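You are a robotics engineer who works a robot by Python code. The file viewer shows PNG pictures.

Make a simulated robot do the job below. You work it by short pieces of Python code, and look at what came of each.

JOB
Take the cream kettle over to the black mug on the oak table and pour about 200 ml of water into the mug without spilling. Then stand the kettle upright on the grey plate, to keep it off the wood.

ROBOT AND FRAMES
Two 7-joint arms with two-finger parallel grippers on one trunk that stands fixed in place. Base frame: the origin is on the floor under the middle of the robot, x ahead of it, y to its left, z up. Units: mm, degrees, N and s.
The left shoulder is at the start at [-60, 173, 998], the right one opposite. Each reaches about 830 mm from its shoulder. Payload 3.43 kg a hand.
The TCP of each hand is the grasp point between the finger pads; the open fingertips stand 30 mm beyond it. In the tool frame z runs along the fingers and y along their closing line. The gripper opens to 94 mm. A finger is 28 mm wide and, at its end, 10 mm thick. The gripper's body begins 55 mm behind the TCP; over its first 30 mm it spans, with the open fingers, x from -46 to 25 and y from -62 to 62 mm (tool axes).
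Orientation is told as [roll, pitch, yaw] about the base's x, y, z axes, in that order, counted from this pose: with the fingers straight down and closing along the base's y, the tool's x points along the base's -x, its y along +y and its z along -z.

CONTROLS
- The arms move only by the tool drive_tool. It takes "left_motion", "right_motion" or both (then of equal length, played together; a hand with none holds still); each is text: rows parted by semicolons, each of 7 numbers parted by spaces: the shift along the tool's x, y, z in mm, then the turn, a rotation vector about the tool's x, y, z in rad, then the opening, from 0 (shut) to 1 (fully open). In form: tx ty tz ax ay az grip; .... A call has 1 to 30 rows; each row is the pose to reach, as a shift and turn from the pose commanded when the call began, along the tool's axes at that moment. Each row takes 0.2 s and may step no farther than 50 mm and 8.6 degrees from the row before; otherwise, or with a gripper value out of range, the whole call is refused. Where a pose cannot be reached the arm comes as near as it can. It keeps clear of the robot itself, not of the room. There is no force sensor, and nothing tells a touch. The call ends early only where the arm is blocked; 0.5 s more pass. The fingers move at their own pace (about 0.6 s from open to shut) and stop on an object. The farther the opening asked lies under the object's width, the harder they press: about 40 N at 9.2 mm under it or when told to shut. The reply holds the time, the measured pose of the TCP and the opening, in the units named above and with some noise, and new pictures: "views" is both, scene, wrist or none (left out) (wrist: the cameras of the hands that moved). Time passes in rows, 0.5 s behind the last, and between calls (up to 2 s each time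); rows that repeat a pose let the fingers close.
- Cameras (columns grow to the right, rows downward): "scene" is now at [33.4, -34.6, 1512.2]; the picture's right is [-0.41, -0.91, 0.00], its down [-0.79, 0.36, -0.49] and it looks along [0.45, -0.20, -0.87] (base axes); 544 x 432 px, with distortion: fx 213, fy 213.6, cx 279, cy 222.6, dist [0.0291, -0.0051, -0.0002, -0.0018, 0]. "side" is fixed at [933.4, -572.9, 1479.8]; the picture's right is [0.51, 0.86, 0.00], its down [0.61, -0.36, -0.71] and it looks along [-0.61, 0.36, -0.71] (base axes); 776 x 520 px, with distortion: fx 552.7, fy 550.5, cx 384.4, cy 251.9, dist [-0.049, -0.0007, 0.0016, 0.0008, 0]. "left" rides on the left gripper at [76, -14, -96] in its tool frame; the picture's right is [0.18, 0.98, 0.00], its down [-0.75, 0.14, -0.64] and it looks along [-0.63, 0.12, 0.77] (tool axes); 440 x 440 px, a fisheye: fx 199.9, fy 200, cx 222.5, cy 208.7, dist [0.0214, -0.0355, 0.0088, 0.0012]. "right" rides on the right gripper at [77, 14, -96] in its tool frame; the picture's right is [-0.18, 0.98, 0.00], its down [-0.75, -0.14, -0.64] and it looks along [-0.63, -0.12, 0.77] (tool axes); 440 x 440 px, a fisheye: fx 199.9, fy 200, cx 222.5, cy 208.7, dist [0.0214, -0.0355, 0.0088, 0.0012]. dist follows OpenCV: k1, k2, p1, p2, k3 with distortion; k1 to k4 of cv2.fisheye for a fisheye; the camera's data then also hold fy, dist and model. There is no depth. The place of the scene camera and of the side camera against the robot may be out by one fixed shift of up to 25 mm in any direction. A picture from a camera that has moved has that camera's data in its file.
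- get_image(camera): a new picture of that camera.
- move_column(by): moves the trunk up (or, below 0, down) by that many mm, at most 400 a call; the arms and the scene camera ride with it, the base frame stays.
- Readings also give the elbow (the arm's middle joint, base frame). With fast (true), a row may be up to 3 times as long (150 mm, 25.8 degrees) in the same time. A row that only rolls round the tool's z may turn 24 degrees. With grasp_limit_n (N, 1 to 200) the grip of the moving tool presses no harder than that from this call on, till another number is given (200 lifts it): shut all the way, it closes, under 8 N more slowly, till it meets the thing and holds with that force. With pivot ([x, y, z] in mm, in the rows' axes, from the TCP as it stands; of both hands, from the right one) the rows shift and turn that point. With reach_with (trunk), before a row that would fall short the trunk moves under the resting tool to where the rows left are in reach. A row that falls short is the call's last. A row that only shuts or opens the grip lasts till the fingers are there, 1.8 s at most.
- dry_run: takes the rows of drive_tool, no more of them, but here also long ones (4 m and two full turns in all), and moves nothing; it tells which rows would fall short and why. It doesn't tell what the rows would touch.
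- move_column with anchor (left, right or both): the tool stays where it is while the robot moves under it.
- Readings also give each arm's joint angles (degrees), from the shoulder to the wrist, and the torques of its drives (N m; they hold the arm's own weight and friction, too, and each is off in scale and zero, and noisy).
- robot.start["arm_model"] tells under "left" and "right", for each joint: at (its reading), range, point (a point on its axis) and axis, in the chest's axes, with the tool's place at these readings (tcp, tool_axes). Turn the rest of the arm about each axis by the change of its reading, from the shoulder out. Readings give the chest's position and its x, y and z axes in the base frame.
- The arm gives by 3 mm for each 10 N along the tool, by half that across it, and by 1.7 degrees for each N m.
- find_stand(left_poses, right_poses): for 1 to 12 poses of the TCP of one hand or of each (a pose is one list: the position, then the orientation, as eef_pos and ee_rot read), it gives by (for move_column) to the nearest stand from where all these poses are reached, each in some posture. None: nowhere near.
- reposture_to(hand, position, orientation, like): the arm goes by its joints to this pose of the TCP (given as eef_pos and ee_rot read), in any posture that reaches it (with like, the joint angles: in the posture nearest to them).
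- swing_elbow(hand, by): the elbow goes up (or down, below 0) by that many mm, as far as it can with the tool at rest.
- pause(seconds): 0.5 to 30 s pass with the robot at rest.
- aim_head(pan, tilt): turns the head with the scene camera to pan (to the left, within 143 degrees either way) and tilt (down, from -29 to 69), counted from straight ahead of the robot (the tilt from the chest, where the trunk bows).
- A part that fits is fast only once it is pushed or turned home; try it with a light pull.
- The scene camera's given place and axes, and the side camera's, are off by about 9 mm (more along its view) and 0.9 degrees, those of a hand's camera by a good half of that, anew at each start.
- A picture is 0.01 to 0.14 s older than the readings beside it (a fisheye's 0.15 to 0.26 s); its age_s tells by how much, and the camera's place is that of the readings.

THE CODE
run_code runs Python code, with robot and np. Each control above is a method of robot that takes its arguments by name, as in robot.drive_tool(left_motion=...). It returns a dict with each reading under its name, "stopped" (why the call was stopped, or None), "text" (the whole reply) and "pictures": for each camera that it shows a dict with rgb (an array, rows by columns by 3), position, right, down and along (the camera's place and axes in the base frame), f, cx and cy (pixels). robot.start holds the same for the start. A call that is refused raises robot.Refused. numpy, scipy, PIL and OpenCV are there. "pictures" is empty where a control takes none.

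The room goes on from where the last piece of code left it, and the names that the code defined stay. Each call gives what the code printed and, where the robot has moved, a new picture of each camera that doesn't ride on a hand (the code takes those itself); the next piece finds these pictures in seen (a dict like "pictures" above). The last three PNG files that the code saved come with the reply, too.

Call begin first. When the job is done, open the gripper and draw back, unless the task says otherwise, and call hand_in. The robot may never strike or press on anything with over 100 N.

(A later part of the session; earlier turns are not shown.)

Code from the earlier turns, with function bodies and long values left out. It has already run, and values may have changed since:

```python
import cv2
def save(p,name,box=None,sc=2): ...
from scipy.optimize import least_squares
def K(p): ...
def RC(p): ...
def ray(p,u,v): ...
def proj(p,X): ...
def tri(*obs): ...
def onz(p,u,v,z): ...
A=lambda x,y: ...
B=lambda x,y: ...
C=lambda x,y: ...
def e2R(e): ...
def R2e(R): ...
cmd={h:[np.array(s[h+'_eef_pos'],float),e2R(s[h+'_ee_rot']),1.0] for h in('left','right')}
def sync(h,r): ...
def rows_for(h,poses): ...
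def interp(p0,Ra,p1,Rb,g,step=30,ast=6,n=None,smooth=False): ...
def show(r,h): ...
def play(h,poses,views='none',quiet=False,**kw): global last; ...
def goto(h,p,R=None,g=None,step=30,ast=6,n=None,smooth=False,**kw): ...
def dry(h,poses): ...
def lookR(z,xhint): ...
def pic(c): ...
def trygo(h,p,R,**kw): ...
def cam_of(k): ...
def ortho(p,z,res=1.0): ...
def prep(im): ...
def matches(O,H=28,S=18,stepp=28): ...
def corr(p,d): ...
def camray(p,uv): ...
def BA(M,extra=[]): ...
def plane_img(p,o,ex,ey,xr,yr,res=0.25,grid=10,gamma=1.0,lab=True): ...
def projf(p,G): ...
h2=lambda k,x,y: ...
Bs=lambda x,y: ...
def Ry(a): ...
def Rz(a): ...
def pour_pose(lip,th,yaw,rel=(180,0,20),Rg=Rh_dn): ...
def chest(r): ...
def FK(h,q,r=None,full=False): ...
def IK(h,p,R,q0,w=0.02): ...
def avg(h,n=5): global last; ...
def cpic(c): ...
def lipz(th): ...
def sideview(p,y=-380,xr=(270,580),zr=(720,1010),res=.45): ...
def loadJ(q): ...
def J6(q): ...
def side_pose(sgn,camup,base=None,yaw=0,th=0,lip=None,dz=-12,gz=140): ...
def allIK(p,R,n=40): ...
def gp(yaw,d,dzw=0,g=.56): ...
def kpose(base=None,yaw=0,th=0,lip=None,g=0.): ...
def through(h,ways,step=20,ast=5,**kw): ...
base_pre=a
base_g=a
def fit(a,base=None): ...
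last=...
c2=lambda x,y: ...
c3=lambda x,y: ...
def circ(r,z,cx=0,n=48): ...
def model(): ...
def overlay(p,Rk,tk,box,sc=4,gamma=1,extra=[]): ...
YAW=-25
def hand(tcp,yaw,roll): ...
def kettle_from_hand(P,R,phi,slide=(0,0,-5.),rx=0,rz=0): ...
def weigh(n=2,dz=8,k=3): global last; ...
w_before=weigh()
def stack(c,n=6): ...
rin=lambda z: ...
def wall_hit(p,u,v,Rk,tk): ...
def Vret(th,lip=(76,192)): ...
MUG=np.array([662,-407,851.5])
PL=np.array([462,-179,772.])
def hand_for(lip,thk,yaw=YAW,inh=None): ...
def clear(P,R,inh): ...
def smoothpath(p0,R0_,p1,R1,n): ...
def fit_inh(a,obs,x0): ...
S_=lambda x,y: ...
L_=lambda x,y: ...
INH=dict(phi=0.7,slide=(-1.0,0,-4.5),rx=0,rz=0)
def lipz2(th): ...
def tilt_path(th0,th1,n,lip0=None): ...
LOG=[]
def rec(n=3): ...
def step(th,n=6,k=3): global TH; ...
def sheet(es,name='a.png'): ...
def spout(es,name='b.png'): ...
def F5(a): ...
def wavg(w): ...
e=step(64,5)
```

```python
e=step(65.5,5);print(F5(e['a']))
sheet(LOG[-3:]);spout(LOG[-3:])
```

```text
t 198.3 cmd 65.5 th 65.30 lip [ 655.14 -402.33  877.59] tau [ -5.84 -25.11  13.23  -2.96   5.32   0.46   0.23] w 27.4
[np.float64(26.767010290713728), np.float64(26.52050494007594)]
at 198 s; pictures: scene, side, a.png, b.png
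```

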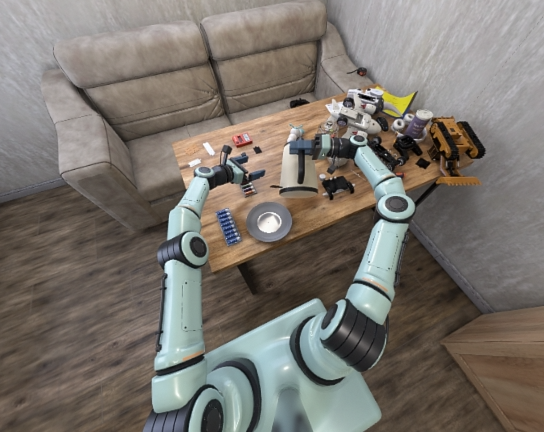

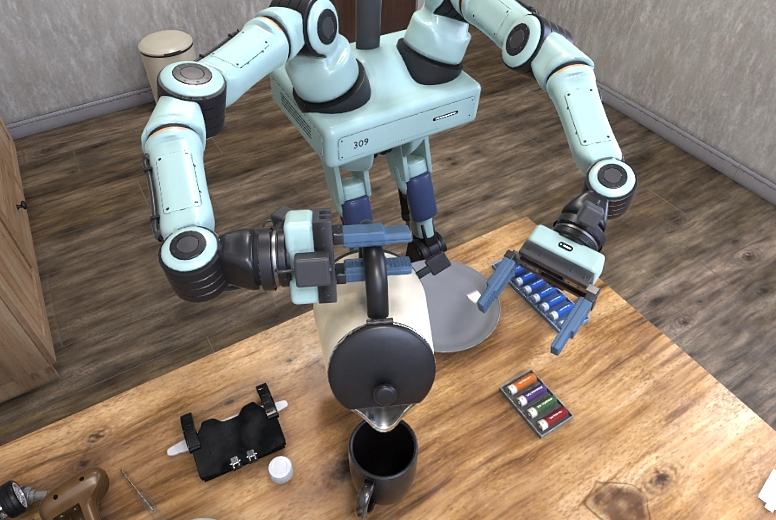

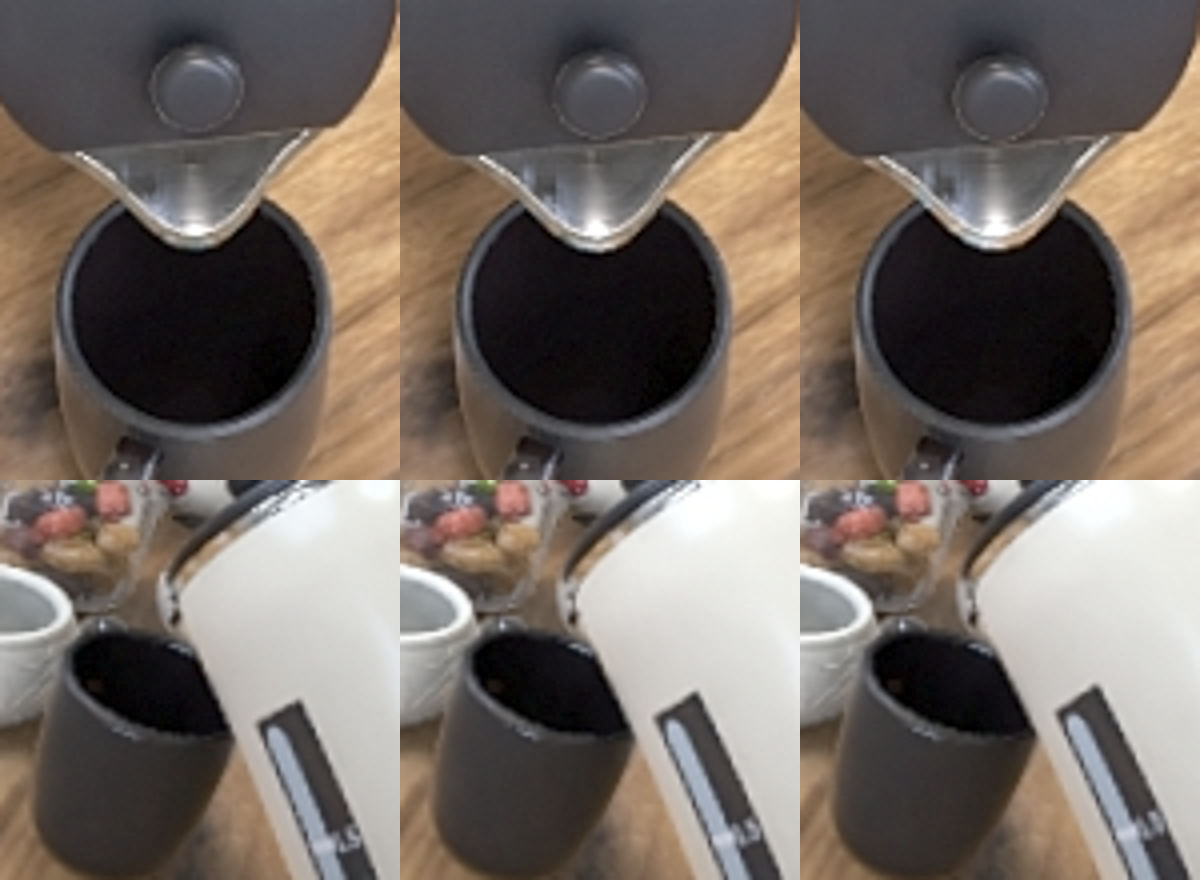

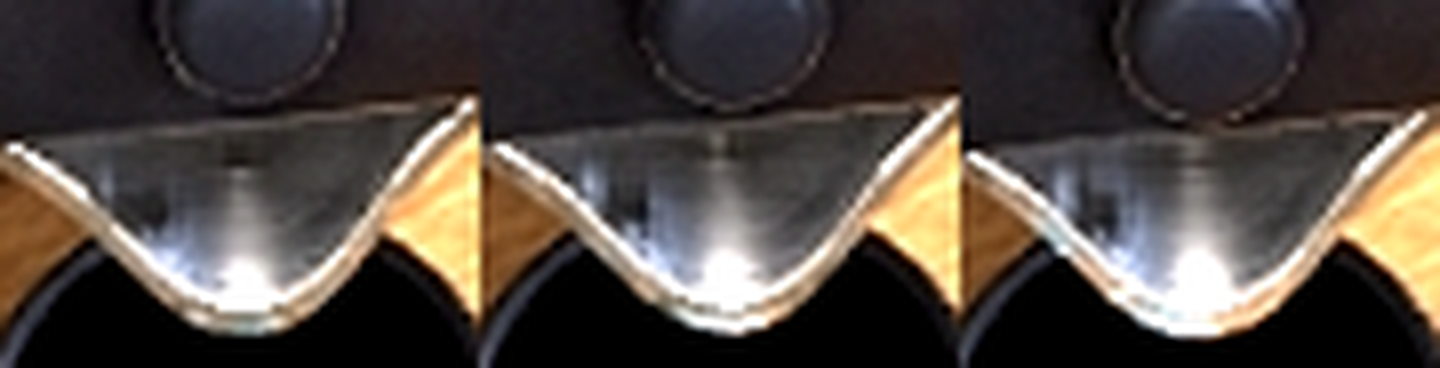

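```python
print([(t,int(Vret(t)),int(Vret(t,(60,170))),int(Vret(t,(60,192)))) for t in range(64,84,2)])
e=step(67,5);print(F5(e['a']))
sheet(LOG[-3:]);spout(LOG[-3:])
```

```text
[(64, 686, 783, 1000), (66, 595, 708, 904), (68, 510, 635, 812), (70, 431, 565, 722), (72, 355, 499, 635), (74, 285, 435, 552), (76, 222, 376, 472), (78, 163, 317, 397), (80, 113, 262, 325), (82, 69, 211, 259)]
t 201.3 cmd 67 th 67.00 lip [ 654.06 -402.82  875.01] tau [ -5.91 -25.4   12.87  -3.04   5.36   0.43   0.27] w 27.4
[np.float64(26.735448183233267), np.float64(26.523516621050177)]
at 201 s; pictures: scene, side, a.png, b.png
```

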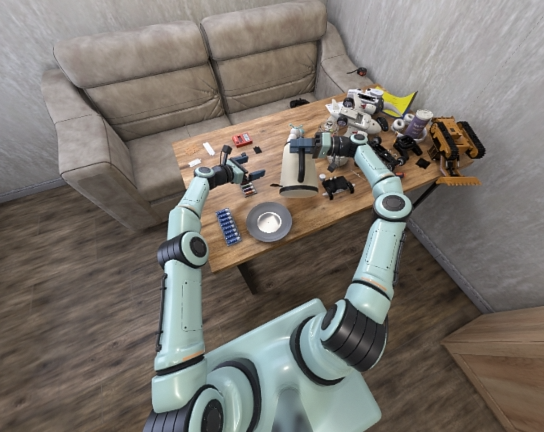

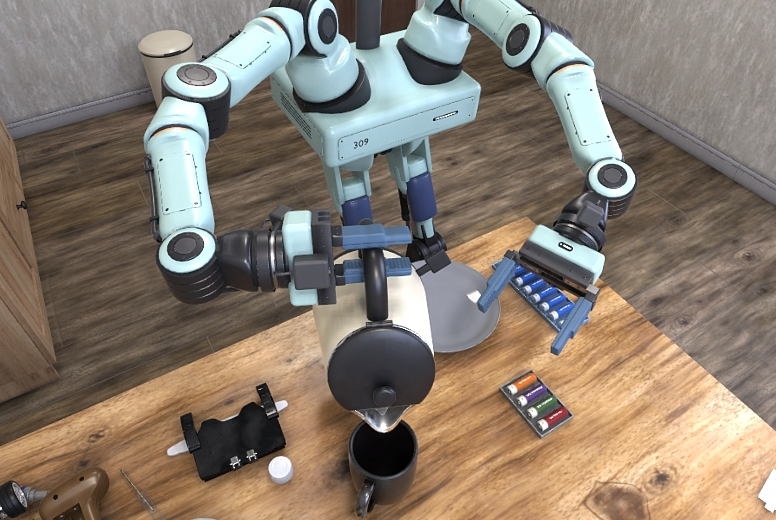

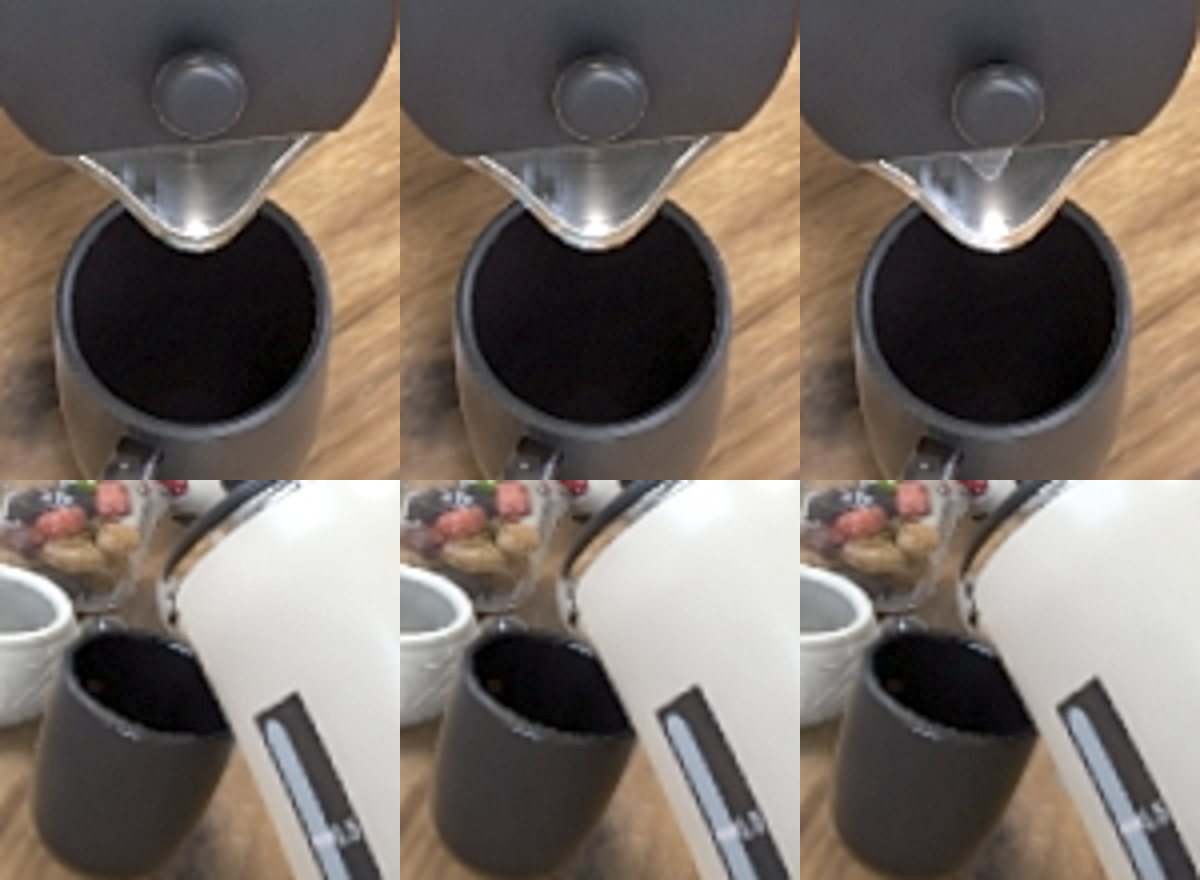

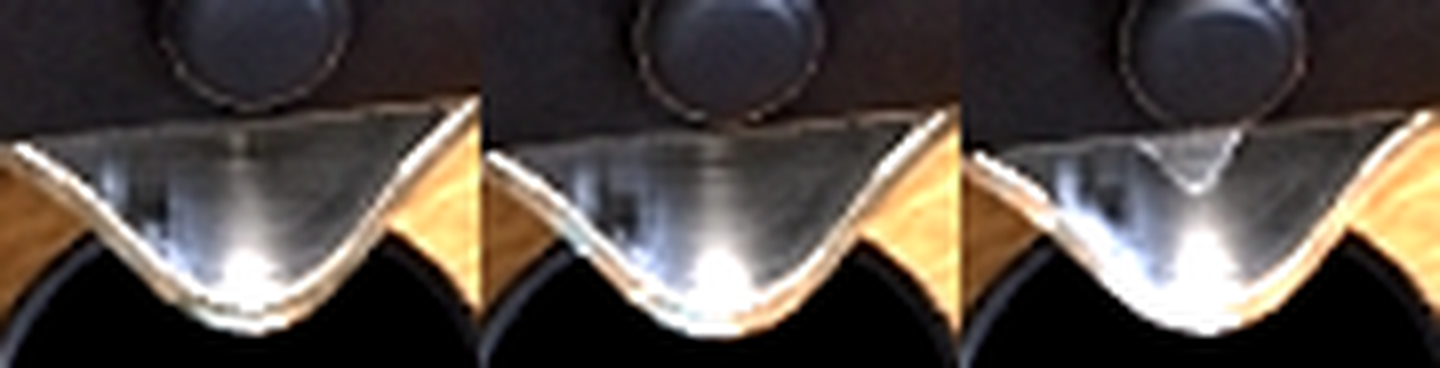

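```python
e=step(68,4,2);print(F5(e['a']));e=rec(2);print(F5(e['a']))
sheet(LOG[-3:]);spout(LOG[-3:])
```

```text
t 203.7 cmd 68 th 68.00 lip [ 653.4  -403.8   877.63] tau [ -5.92 -25.59  12.61  -3.13   5.38   0.4    0.3 ] w 27.4
[np.float64(26.728691593623722), np.float64(26.54231899323011)]
t 205.3 cmd 68 th 68.00 lip [ 653.4  -403.8   877.63] tau [ -5.93 -25.54  12.57  -3.13   5.37   0.4    0.29] w 27.4
[np.float64(26.658452698733807), np.float64(26.476417450518284)]
at 206 s; pictures: scene, side, a.png, b.png
```

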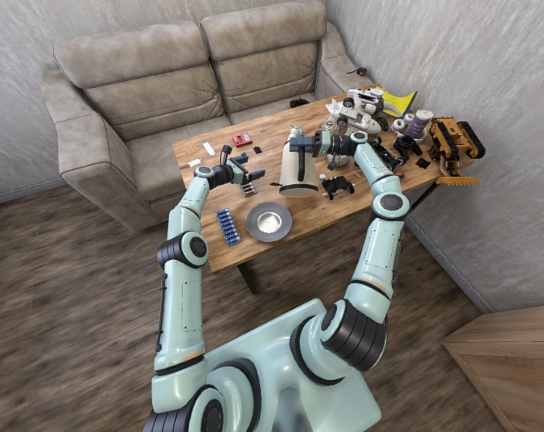

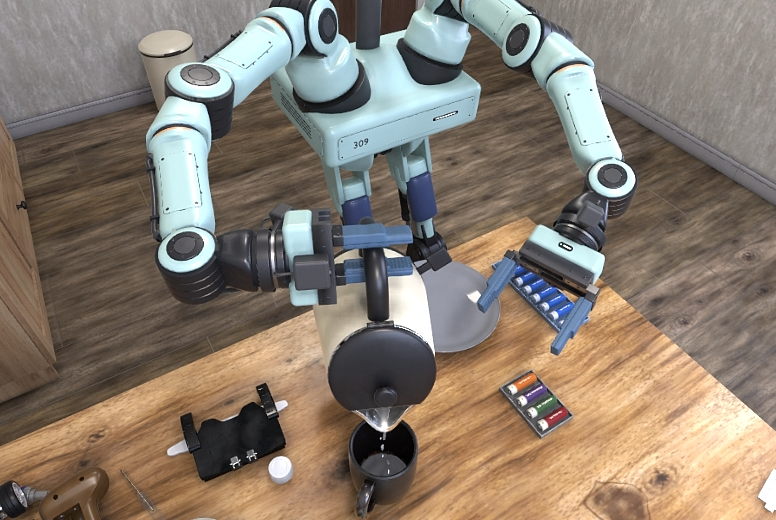

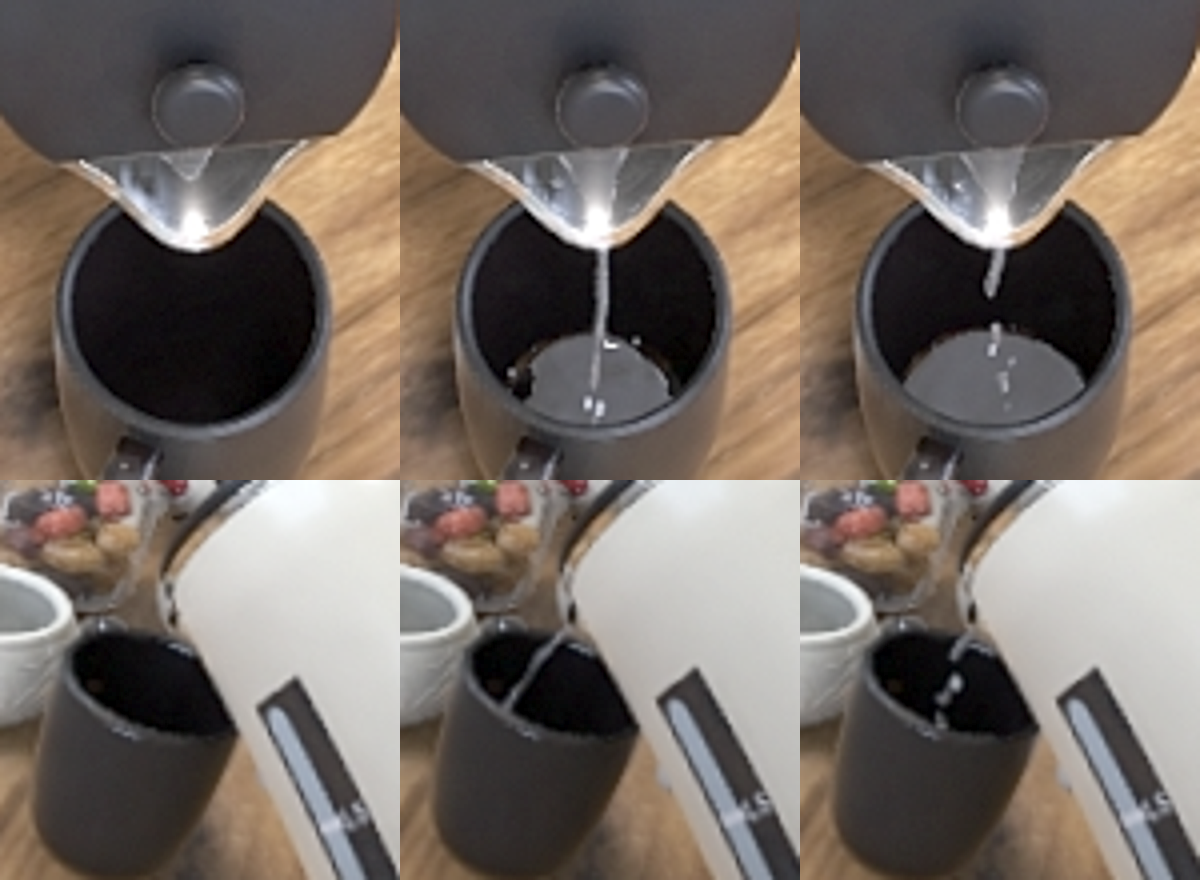

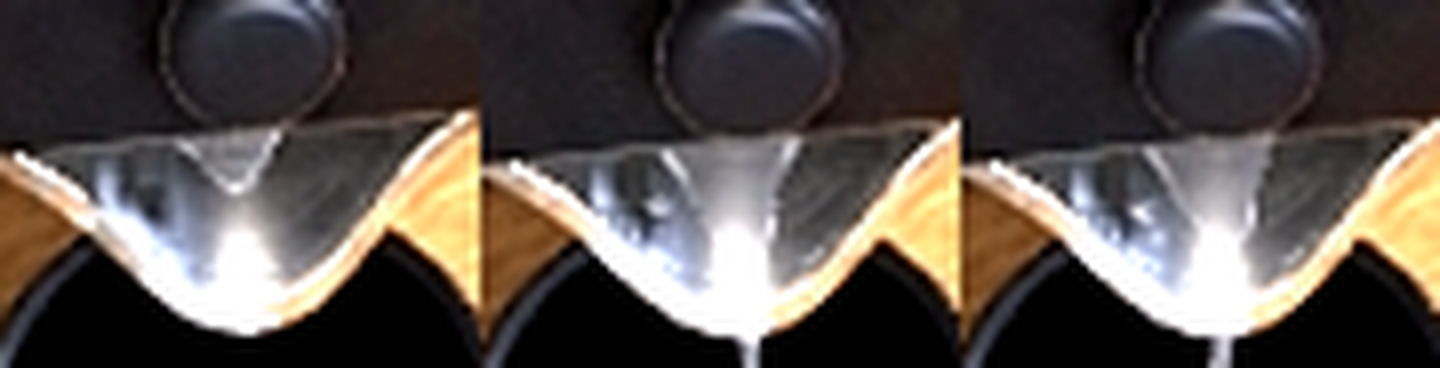

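```python
def level(p,z0=None,show=False):
    # edge of the bright water disc, searched along picture columns inside the rim
    g=cv2.cvtColor(p['rgb'],cv2.COLOR_RGB2GRAY).astype(np.float32)
    rimuv=projf(p,circ(34,0,n=100)+MUG).astype(np.float32)
    pts=[]
    for u in range(356,412):
        if abs(u-384)<6: continue
        col=g[:,u];vs=[v for v in range(418,478) if cv2.pointPolygonTest(rimuv,(float(u),float(v)),False)>0]
        if len(vs)<10: continue
        vs=np.array(vs);best=None
        for v in vs[3:-3]:
            up=col[v-3:v].mean();dn=np.median(col[v+1:min(v+8,vs[-1]+1)]);sc_=dn-up
            if np.median(col[v+1:vs[-1]+1])>35 and up<30 and sc_>18 and col[v+1]>(up+dn)/2:
                th=(min(col[v-3:v+1])+dn)/2;k=v+1
                while col[k-1]>th and k>v-3: k-=1
                best=k-1+(th-col[k-1])/max(col[k]-col[k-1],1e-3);break
        if best is not None: pts.append((u,best))
    pts=np.array(pts);rays=np.array([ray(p,u,v)[1] for u,v in pts]);o=p['position']
    def f(x):
        X=o+rays*((x[1]-o[2])/rays[:,2])[:,None];return np.hypot(*(X[:,:2]-MUG[:2]).T)-x[0]
    r=least_squares(f,[33,780],loss='soft_l1',f_scale=.4)
    return r.x,pts,np.median(abs(r.fun)),f
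for e in LOG[-2:]:
    x,pts,err,f=level(e['side']);print(x,len(pts),err)
save(overlay(e['side'],None,None,(345,405,425,485),10,.6,extra=[circ(x[0],0)+[662,-407,x[1]],circ(36,0)+MUG]),'a.png',None,1)
```

```text
[ 26.   774.93] 25 0.3246698991304946
[ 35.64 756.84] 32 0.3056956667034356
at 206 s; pictures: a.png
```

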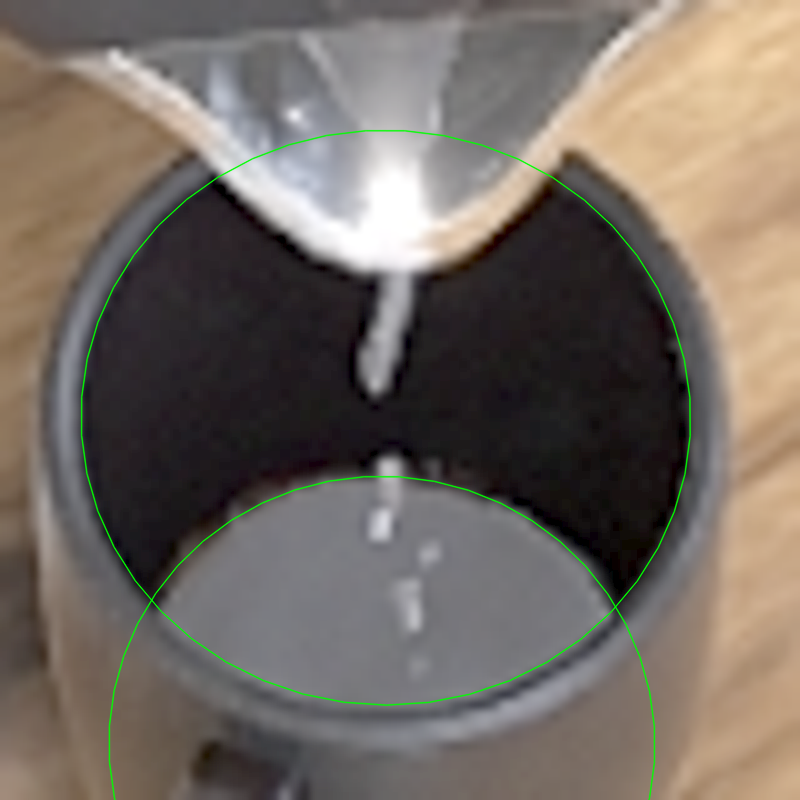

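```python
def F5s(a,s7):
    J=J6(a[3]);T=a[2];M=(T[6]-0.03)/s7*J[6,3:]
    return (T[4]-J[4,3:]@M)/J[4,2]
dry_es=[e for e in LOG if e['th']<67.5]
best=min(np.arange(.4,1.3,.01),key=lambda s7:np.std([F5s(e['a'],s7) for e in dry_es]));print('s7',best,[round(F5s(e['a'],best),2) for e in dry_es],F5s(wavg(w_before),best))
S7=best;F0=np.mean([F5s(e['a'],S7) for e in dry_es[-5:]])
def rep(e):
    try:
        x,pts,err,f=level(e['side']);z36=least_squares(lambda z:f([36.3,z[0]]),[780],loss='soft_l1',f_scale=.4).x[0]
    except Exception as ex: x,err,z36=None,0,0
    e['ml']=(F0-F5s(e['a'],S7))/9.81*1000;e['z36']=z36
    print('   weight loss %.0f g'%e['ml'],'fit',x,round(err,2),'z at r=36.3: %.1f'%z36)
rep(LOG[-2]);rep(LOG[-1])
rep(step(69,4,2));rep(step(70,4,2));rep(step(71,4,2))
sheet(LOG[-3:])
```

```text
s7 0.5900000000000002 [np.float64(26.56), np.float64(26.62), np.float64(26.55), np.float64(26.6), np.float64(26.57), np.float64(26.54), np.float64(26.61), np.float64(26.57), np.float64(26.55), np.float64(26.57), np.float64(26.6), np.float64(26.56)] 26.68428025347307
   weight loss 3 g fit [ 26.   774.93] 0.32 z at r=36.3: 750.7
   weight loss 10 g fit [ 35.64 756.84] 0.31 z at r=36.3: 755.2
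t 210.2 cmd 69 th 68.80 lip [ 655.64 -402.88  876.42] tau [ -5.95 -25.73  12.21  -3.17   5.33   0.38   0.31] w 27.4
   weight loss 35 g fit [ 36.23 763.6 ] 0.36 z at r=36.3: 763.4
t 213.3 cmd 70 th 69.90 lip [ 655.66 -403.51  877.07] tau [ -5.96 -25.82  11.8   -3.21   5.31   0.34   0.33] w 27.4
   weight loss 57 g fit [ 34.7  779.99] 0.56 z at r=36.3: 776.0
t 216.5 cmd 71 th 71.00 lip [ 653.23 -406.11  876.71] tau [ -6.   -25.85  11.48  -3.33   5.21   0.34   0.37] w 27.4
   weight loss 118 g fit [ 37.62 781.8 ] 0.23 z at r=36.3: 785.0
at 217 s; pictures: scene, side, a.png
```

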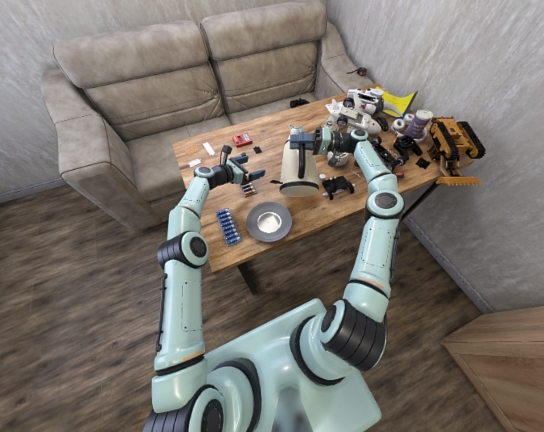

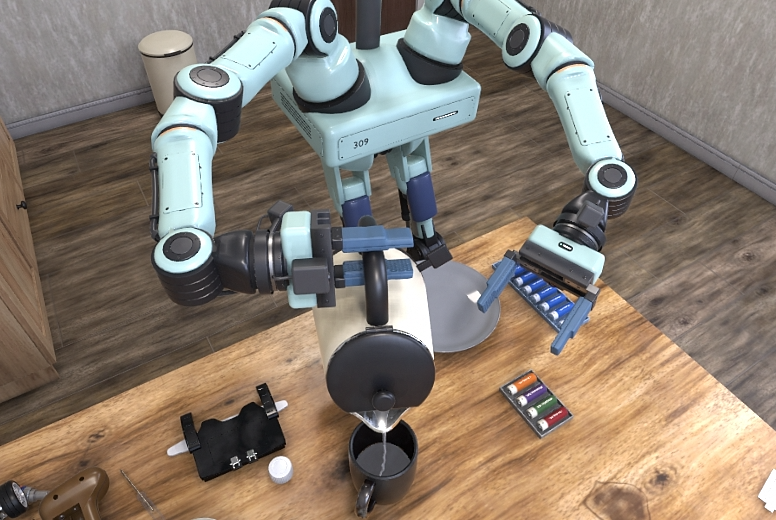

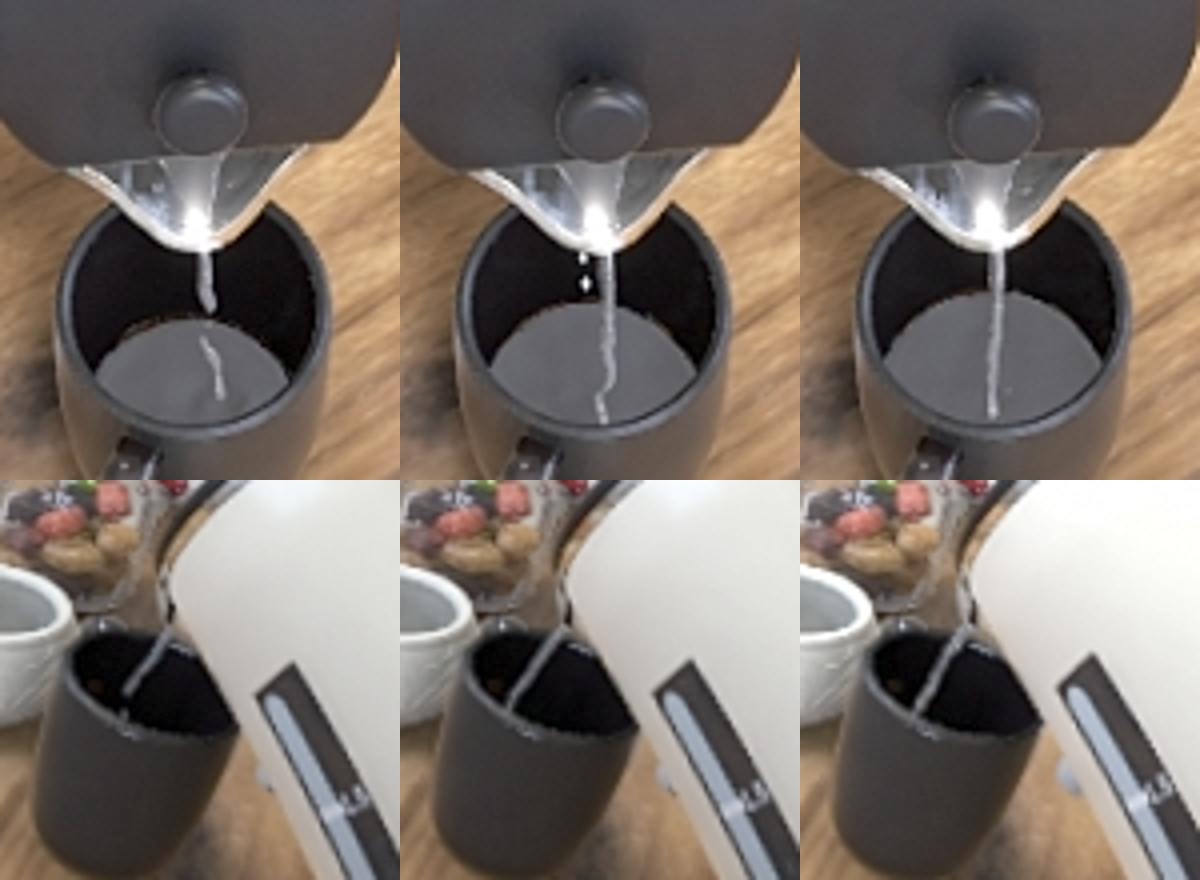

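```python
rep(step(72,4,2));rep(step(72.5,3,3));rep(rec(6));rep(rec(6))
sheet(LOG[-4:])
```

```text
t 221.5 cmd 72 th 71.90 lip [ 654.88 -403.53  877.38] tau [ -5.96 -25.84  11.05  -3.27   5.14   0.29   0.38] w 27.4
   weight loss 153 g fit [ 37.03 794.79] 0.09 z at r=36.3: 796.5
t 225.1 cmd 72.5 th 72.40 lip [ 654.34 -403.12  878.42] tau [ -5.97 -25.78  10.76  -3.31   5.09   0.28   0.39] w 27.4
   weight loss 184 g fit [ 37.04 801.61] 0.19 z at r=36.3: 803.4
t 229.6 cmd 72.5 th 72.40 lip [ 654.34 -403.12  878.44] tau [ -5.93 -25.73  10.68  -3.28   5.04   0.27   0.38] w 27.4
   weight loss 209 g fit [ 37.31 804.72] 0.15 z at r=36.3: 807.1
t 233.9 cmd 72.5 th 72.40 lip [ 654.34 -403.12  878.52] tau [ -5.92 -25.7   10.65  -3.26   5.03   0.28   0.38] w 27.4
   weight loss 215 g fit [ 38.01 804.36] 0.09 z at r=36.3: 808.4
at 234 s; pictures: scene, side, a.png
```

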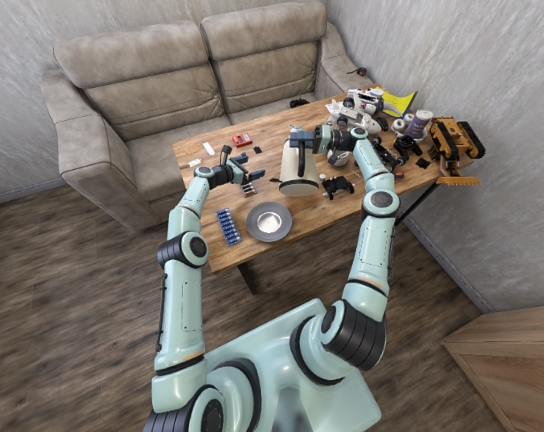

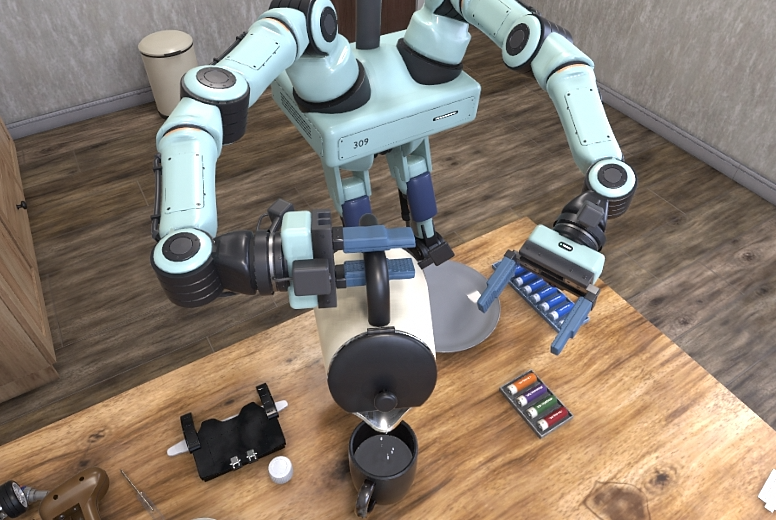

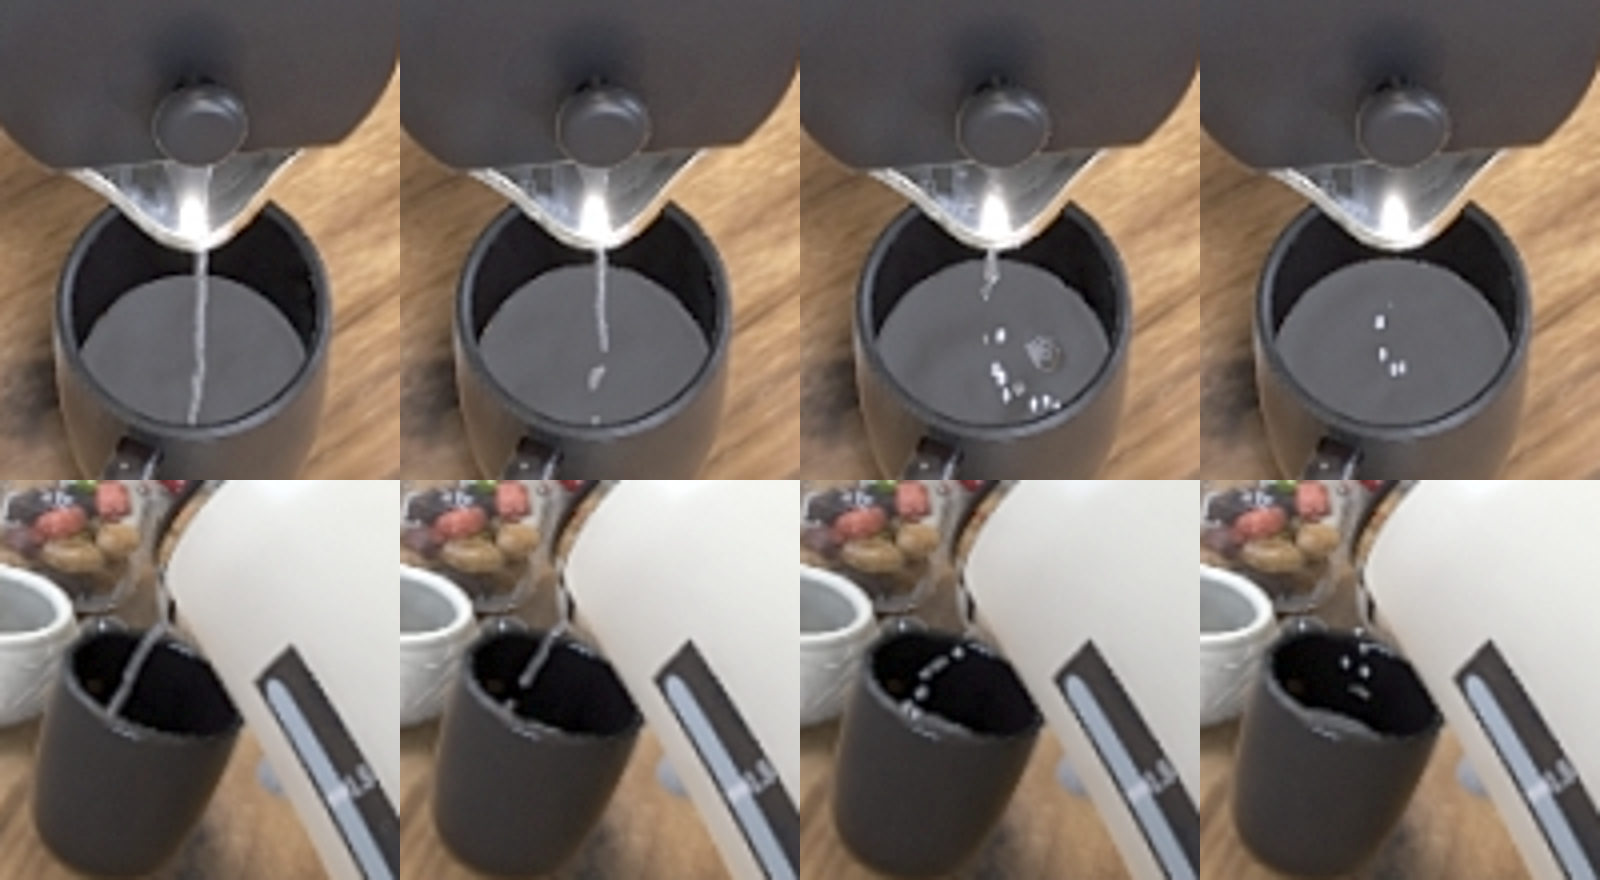

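```python
rep(step(65.5,10,6));rep(rec(8))
ref=[e for e in dry_es if e['cmd']==65.5][0]
print('before',ref['a'][2],ref['a'][3],'\nafter',LOG[-1]['a'][2],LOG[-1]['a'][3])
sn=stack('side',5);x,pts,err,f=level(sn);print(x,err)
for r_ in(35.5,36,36.5,37,37.5): 
    z=least_squares(lambda z:f([r_,z[0]]),[800],loss='soft_l1',f_scale=.4);print(r_,z.x,np.median(abs(z.fun)))
save(overlay(sn,None,None,(345,405,425,485),10,.6,extra=[circ(x[0],0)+[662,-407,x[1]],circ(36,0)+MUG]),'a.png',None,1)
```

```text
t 242.3 cmd 65.5 th 65.70 lip [ 653.17 -403.23  877.41] tau [ -5.57 -24.18  12.51  -3.04   4.87   0.43   0.24] w 27.4
   weight loss 228 g fit [ 37.61 805.87] 0.16 z at r=36.3: 809.0
t 246.4 cmd 65.5 th 65.70 lip [ 653.17 -403.23  877.41] tau [ -5.55 -24.21  12.53  -3.01   4.87   0.43   0.24] w 27.4
   weight loss 226 g fit [ 37.57 805.94] 0.16 z at r=36.3: 808.9
before [ -5.84 -25.11  13.23  -2.96   5.32   0.46   0.23] [ 57.2  66.9  68.7  50.1  13.9  76.1 -30.4] 
after [ -5.55 -24.21  12.53  -3.01   4.87   0.43   0.24] [ 57.3  66.4  68.2  50.6  14.6  75.8 -30.2]
[ 37.59 805.9 ] 0.16181807852195718
35.5 [810.82] 0.2606026830865069
36 [809.65] 0.1918600750986421
36.5 [808.48] 0.1669480124313516
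37 [807.3] 0.12396198761912913
37.5 [806.11] 0.15250895563303146
at 246 s; pictures: scene, side, a.png
```

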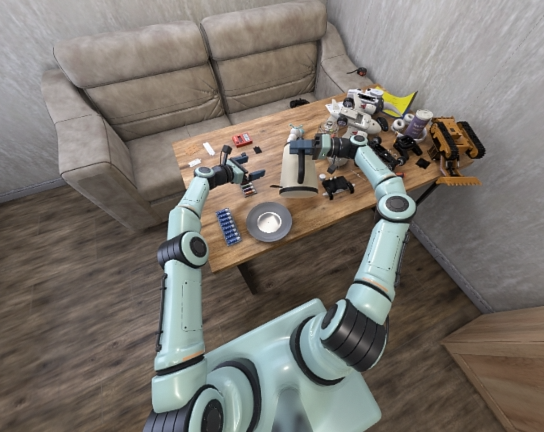

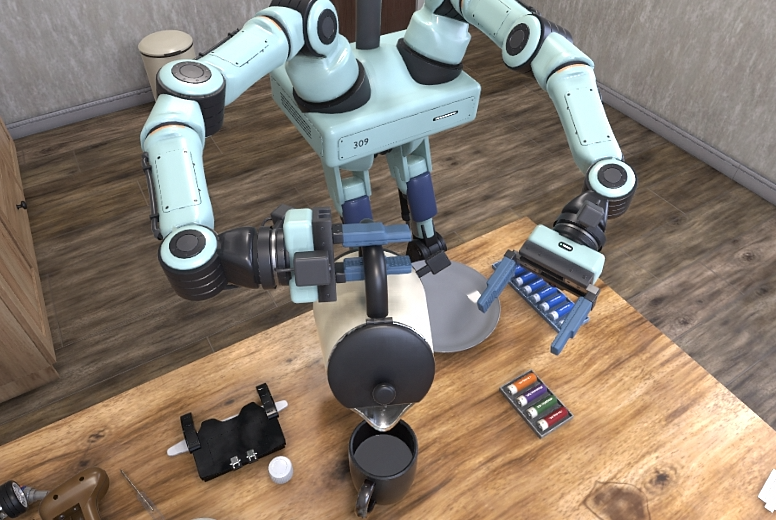

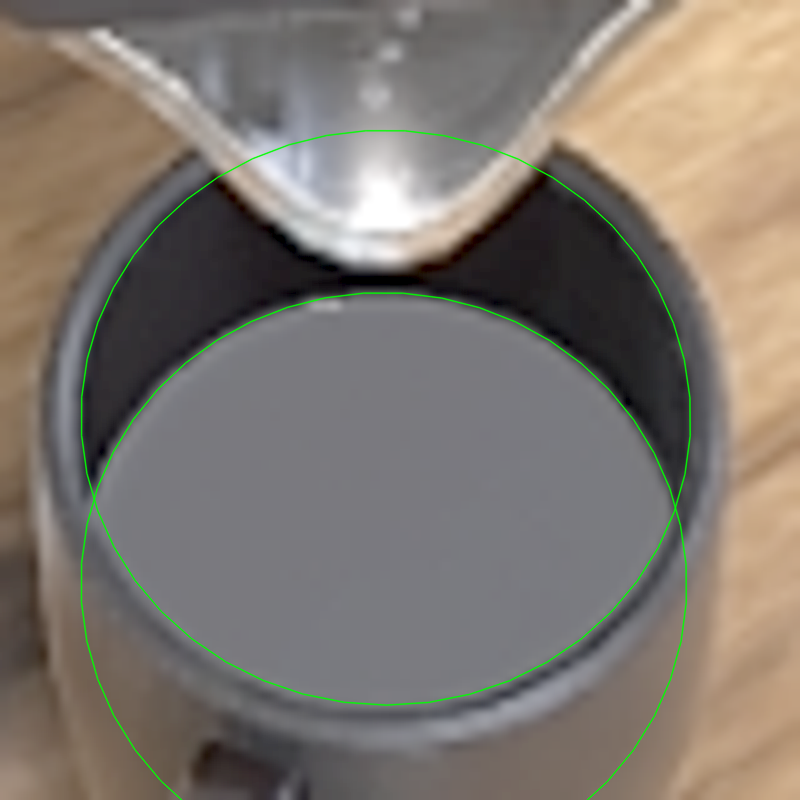

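```python
pa=tilt_path(65.5,36,26)
T1=hand_for([640,-398,965],30)
for x in pa[::5]+[pa[-1]]: print(x[0],clear(x[0],x[1],INH))
play('right',pa)
WP2=hand([370,-290,962],YAW,-3)
pa=smoothpath(cmd['right'][0],cmd['right'][1],WP2[0],WP2[1],30)
for x in pa[::6]+[pa[-1]]: print(x[0],clear(x[0],x[1],INH),clear(x[0],x[1],dict(INH,phi=8)))
play('right',pa)
a=avg('right',6);print(a[0],a[2],a[3],last['right_width'])
print('dT',wavg(w_before)[2]-a[2]);J=J6(a[3]);ax=J[6,3:];lev=J[:,2]-J[:,3:]@ax*0.113;print('per joint loss N',(wavg(w_before)[2]-a[2])/lev)
```

```text
[ 544.19 -338.82 1040.93] (np.float64(49.3), np.float64(24.3), np.float64(43.5), array([ 654.5, -403.5,  877. ]))
[ 535.08 -334.57 1032.61] (np.float64(38.3), np.float64(21.7), np.float64(35.7), array([ 654.5, -403.5,  877. ]))
[ 517.72 -326.48 1022.  ] (np.float64(25.2), np.float64(22.8), np.float64(29.4), array([ 654.5, -403.5,  885.7]))
[ 500.55 -318.47 1019.12] (np.float64(24.9), np.float64(30.1), np.float64(34.9), array([ 654.5, -403.5,  908.2]))
[ 489.62 -313.37 1012.79] (np.float64(24.5), np.float64(30.8), np.float64(39.0), array([ 654.5, -403.5,  923.8]))
[ 486.12 -311.74 1009.49] (np.float64(24.4), np.float64(29.9), np.float64(40.2), array([ 654.5, -403.5,  929.1]))
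[ 486.12 -311.74 1009.49] (np.float64(24.4), np.float64(29.9), np.float64(40.2), array([ 654.5, -403.5,  929.1]))
t 251.8 right [485.3, -311.3, 1009.8] [89.8, -51.3, -25.1] w 27.4 q [73.2, 70.1, 79.4, 76.7, 5.9, 62.7, -60.9] tau [-4.31, -19.87, 15.78, 0.0, 3.92, 0.44, -0.47] elb [99.9, -472.2, 1053.3] STOP: None
[ 485.81 -311.68 1009.36] (np.float64(24.4), np.float64(30.0), np.float64(40.2), array([ 654.3, -403.5,  929.4])) (np.float64(16.3), np.float64(34.8), np.float64(23.7), array([ 644. , -398.7,  905.2]))
[ 471.21 -308.95 1003.39] (np.float64(25.5), np.float64(35.1), np.float64(40.0), array([ 645.2, -403.3,  939.7])) (np.float64(14.9), np.float64(40.6), np.float64(23.6), array([ 636.8, -399.4,  914.7]))
[ 440.13 -303.13  990.68] (np.float64(33.2), np.float64(47.0), np.float64(40.7), array([ 621.5, -401. ,  963.2])) (np.float64(17.6), np.float64(54.7), np.float64(24.5), array([ 617.3, -399. ,  936.9]))
[ 404.45 -296.45  976.09] (np.float64(50.2), np.float64(60.8), np.float64(43.8), array([ 587. , -394.8,  991.2])) (np.float64(29.4), np.float64(72.1), np.float64(28.2), array([ 587.7, -395.1,  964.5]))
[ 377.78 -291.46  965.18] (np.float64(67.8), np.float64(67.6), np.float64(47.3), array([ 556. , -387.8, 1011.7])) (np.float64(43.7), np.float64(83.9), np.float64(33.1), array([ 560.4, -389.9,  985.5]))
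[ 370. -290.  962.] (np.float64(67.5), np.float64(69.7), np.float64(47.8), array([ 546.2, -385.4, 1017.6])) (np.float64(48.6), np.float64(86.5), np.float64(34.7), array([ 551.6, -387.9,  991.6]))
t 258.2 right [368.6, -290.6, 961.3] [85.1, -89.5, -20.3] w 27.6 q [94.8, 80.3, 86.8, 104.1, -7.7, 55.2, -96.9] tau [-2.7, -14.26, 15.96, 4.01, 2.97, 0.33, -1.14] elb [-14.5, -493.5, 998.0] STOP: None
[ 369.18 -290.2   962.8 ] [ -2.92 -14.45  15.59   3.59   2.97   0.37  -1.12] [ 94.8   80.2   86.9  104.1   -7.63  55.1  -96.9 ] 27.6
dT [-0.22 -0.25  0.83  0.29  0.34  0.09 -0.04]
per joint loss N [1.41 1.97 1.68 2.63 3.28 3.39 0.39]
at 261 s; pictures: scene, side
```

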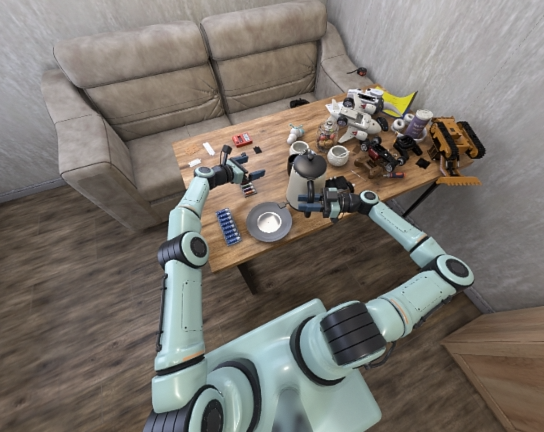

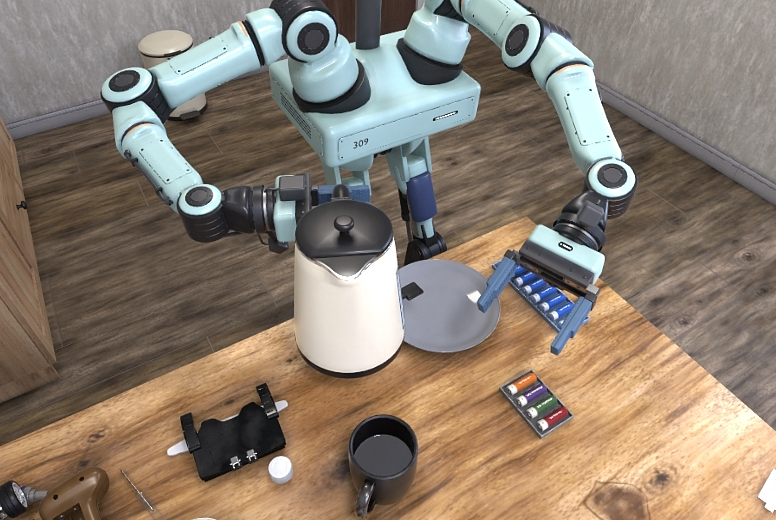

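```python
trygo('left',[520,75,880],lookR([-0.15,-1,-0.25],[0,0,1]))
INH=dict(phi=1.2,slide=(-1.0,0,-4.5),rx=0,rz=0)
def hand_base(base,thk=0,yaw=-20):
    P,R,_=hand([0,0,0],yaw,thk-INH['phi']);Rk,tk=kettle_from_hand(P,R,**INH)
    return (np.array(base,float)-tk,R,0.0)
OV=hand_base([462,-179,812])
pa=smoothpath(cmd['right'][0],cmd['right'][1],OV[0],OV[1],28)
for x in pa[::7]+[pa[-1]]: print(x[0],clear(x[0],x[1],INH),clear(x[0],x[1],dict(INH,phi=8)))
r=dry('right',pa+[hand_base([462,-179,755])])
if 'every row' in r['text']:
    play('right',pa)
    a=avg('right',4);print(a[0],a[2],last['right_width']);a_air=a
    Rk,tk=kettle_from_hand(a[0],a[1],**INH);print(tk,Rk[:,2])
    pl=cpic('left');sn=cpic('side');pc_=circ(99.5,0)+PL
    save(np.hstack([overlay(sn,Rk,tk,(350,130,530,370),extra=[pc_]),overlay(pl,Rk,tk,(110,0,350,240),extra=[pc_])]),'a.png',None,1)
```

```text
t 263.9 left [522.2, 77.0, 881.6] [-0.7, 75.9, 80.6] w 94.0 q [16.8, 72.2, 12.0, 48.4, 39.8, 85.0, 56.3] tau [-6.28, -16.54, 4.07, -3.74, 0.97, 0.79, -0.07] elb [291.5, 274.0, 1073.8] STOP: None
[ 369.94 -289.48  961.99] (np.float64(67.0), np.float64(70.9), np.float64(47.0), array([ 546.6, -385. , 1015.8])) (np.float64(48.6), np.float64(86.8), np.float64(34.6), array([ 551.6, -387.4,  991.5]))
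[ 366.32 -259.06  961.16] (np.float64(65.9), np.float64(85.4), np.float64(45.0), array([ 544.8, -351.9, 1013.8])) (np.float64(46.7), np.float64(101.5), np.float64(29.9), array([ 549.7, -354.1,  989.5]))
[ 359.12 -198.61  959.51] (np.float64(63.7), np.float64(125.0), np.float64(42.7), array([ 541. , -285.9, 1009.8])) (np.float64(42.9), np.float64(140.5), np.float64(22.4), array([ 545.7, -287.8,  985.5]))
[ 352.57 -143.55  958.01] (np.float64(61.7), np.float64(169.3), np.float64(40.7), array([ 537.4, -225.7, 1006.2])) (np.float64(39.5), np.float64(183.8), np.float64(18.5), array([ 542. , -227.3,  981.8]))
[ 350.43 -125.62  957.52] (np.float64(61.0), np.float64(184.8), np.float64(40.0), array([ 536.2, -206. , 1005. ])) (np.float64(38.4), np.float64(199.1), np.float64(17.4), array([ 540.7, -207.6,  980.6]))
every row is in reach
t 269.7 right [350.6, -124.7, 957.3] [91.9, -88.1, -22.0] w 27.7 q [86.1, 81.9, 79.5, 125.6, -11.5, 29.4, -95.1] tau [-3.83, -10.17, 14.07, 5.7, 0.76, 0.28, -1.12] elb [33.3, -484.7, 985.5] STOP: None
[ 350.47 -124.6   957.33] [ -3.39 -10.71  14.39   5.55   0.85   0.34  -1.08] 27.7
[ 462.47 -178.37  812.28] [-0.  0.  1.]
at 272 s; pictures: scene, side, a.png
```

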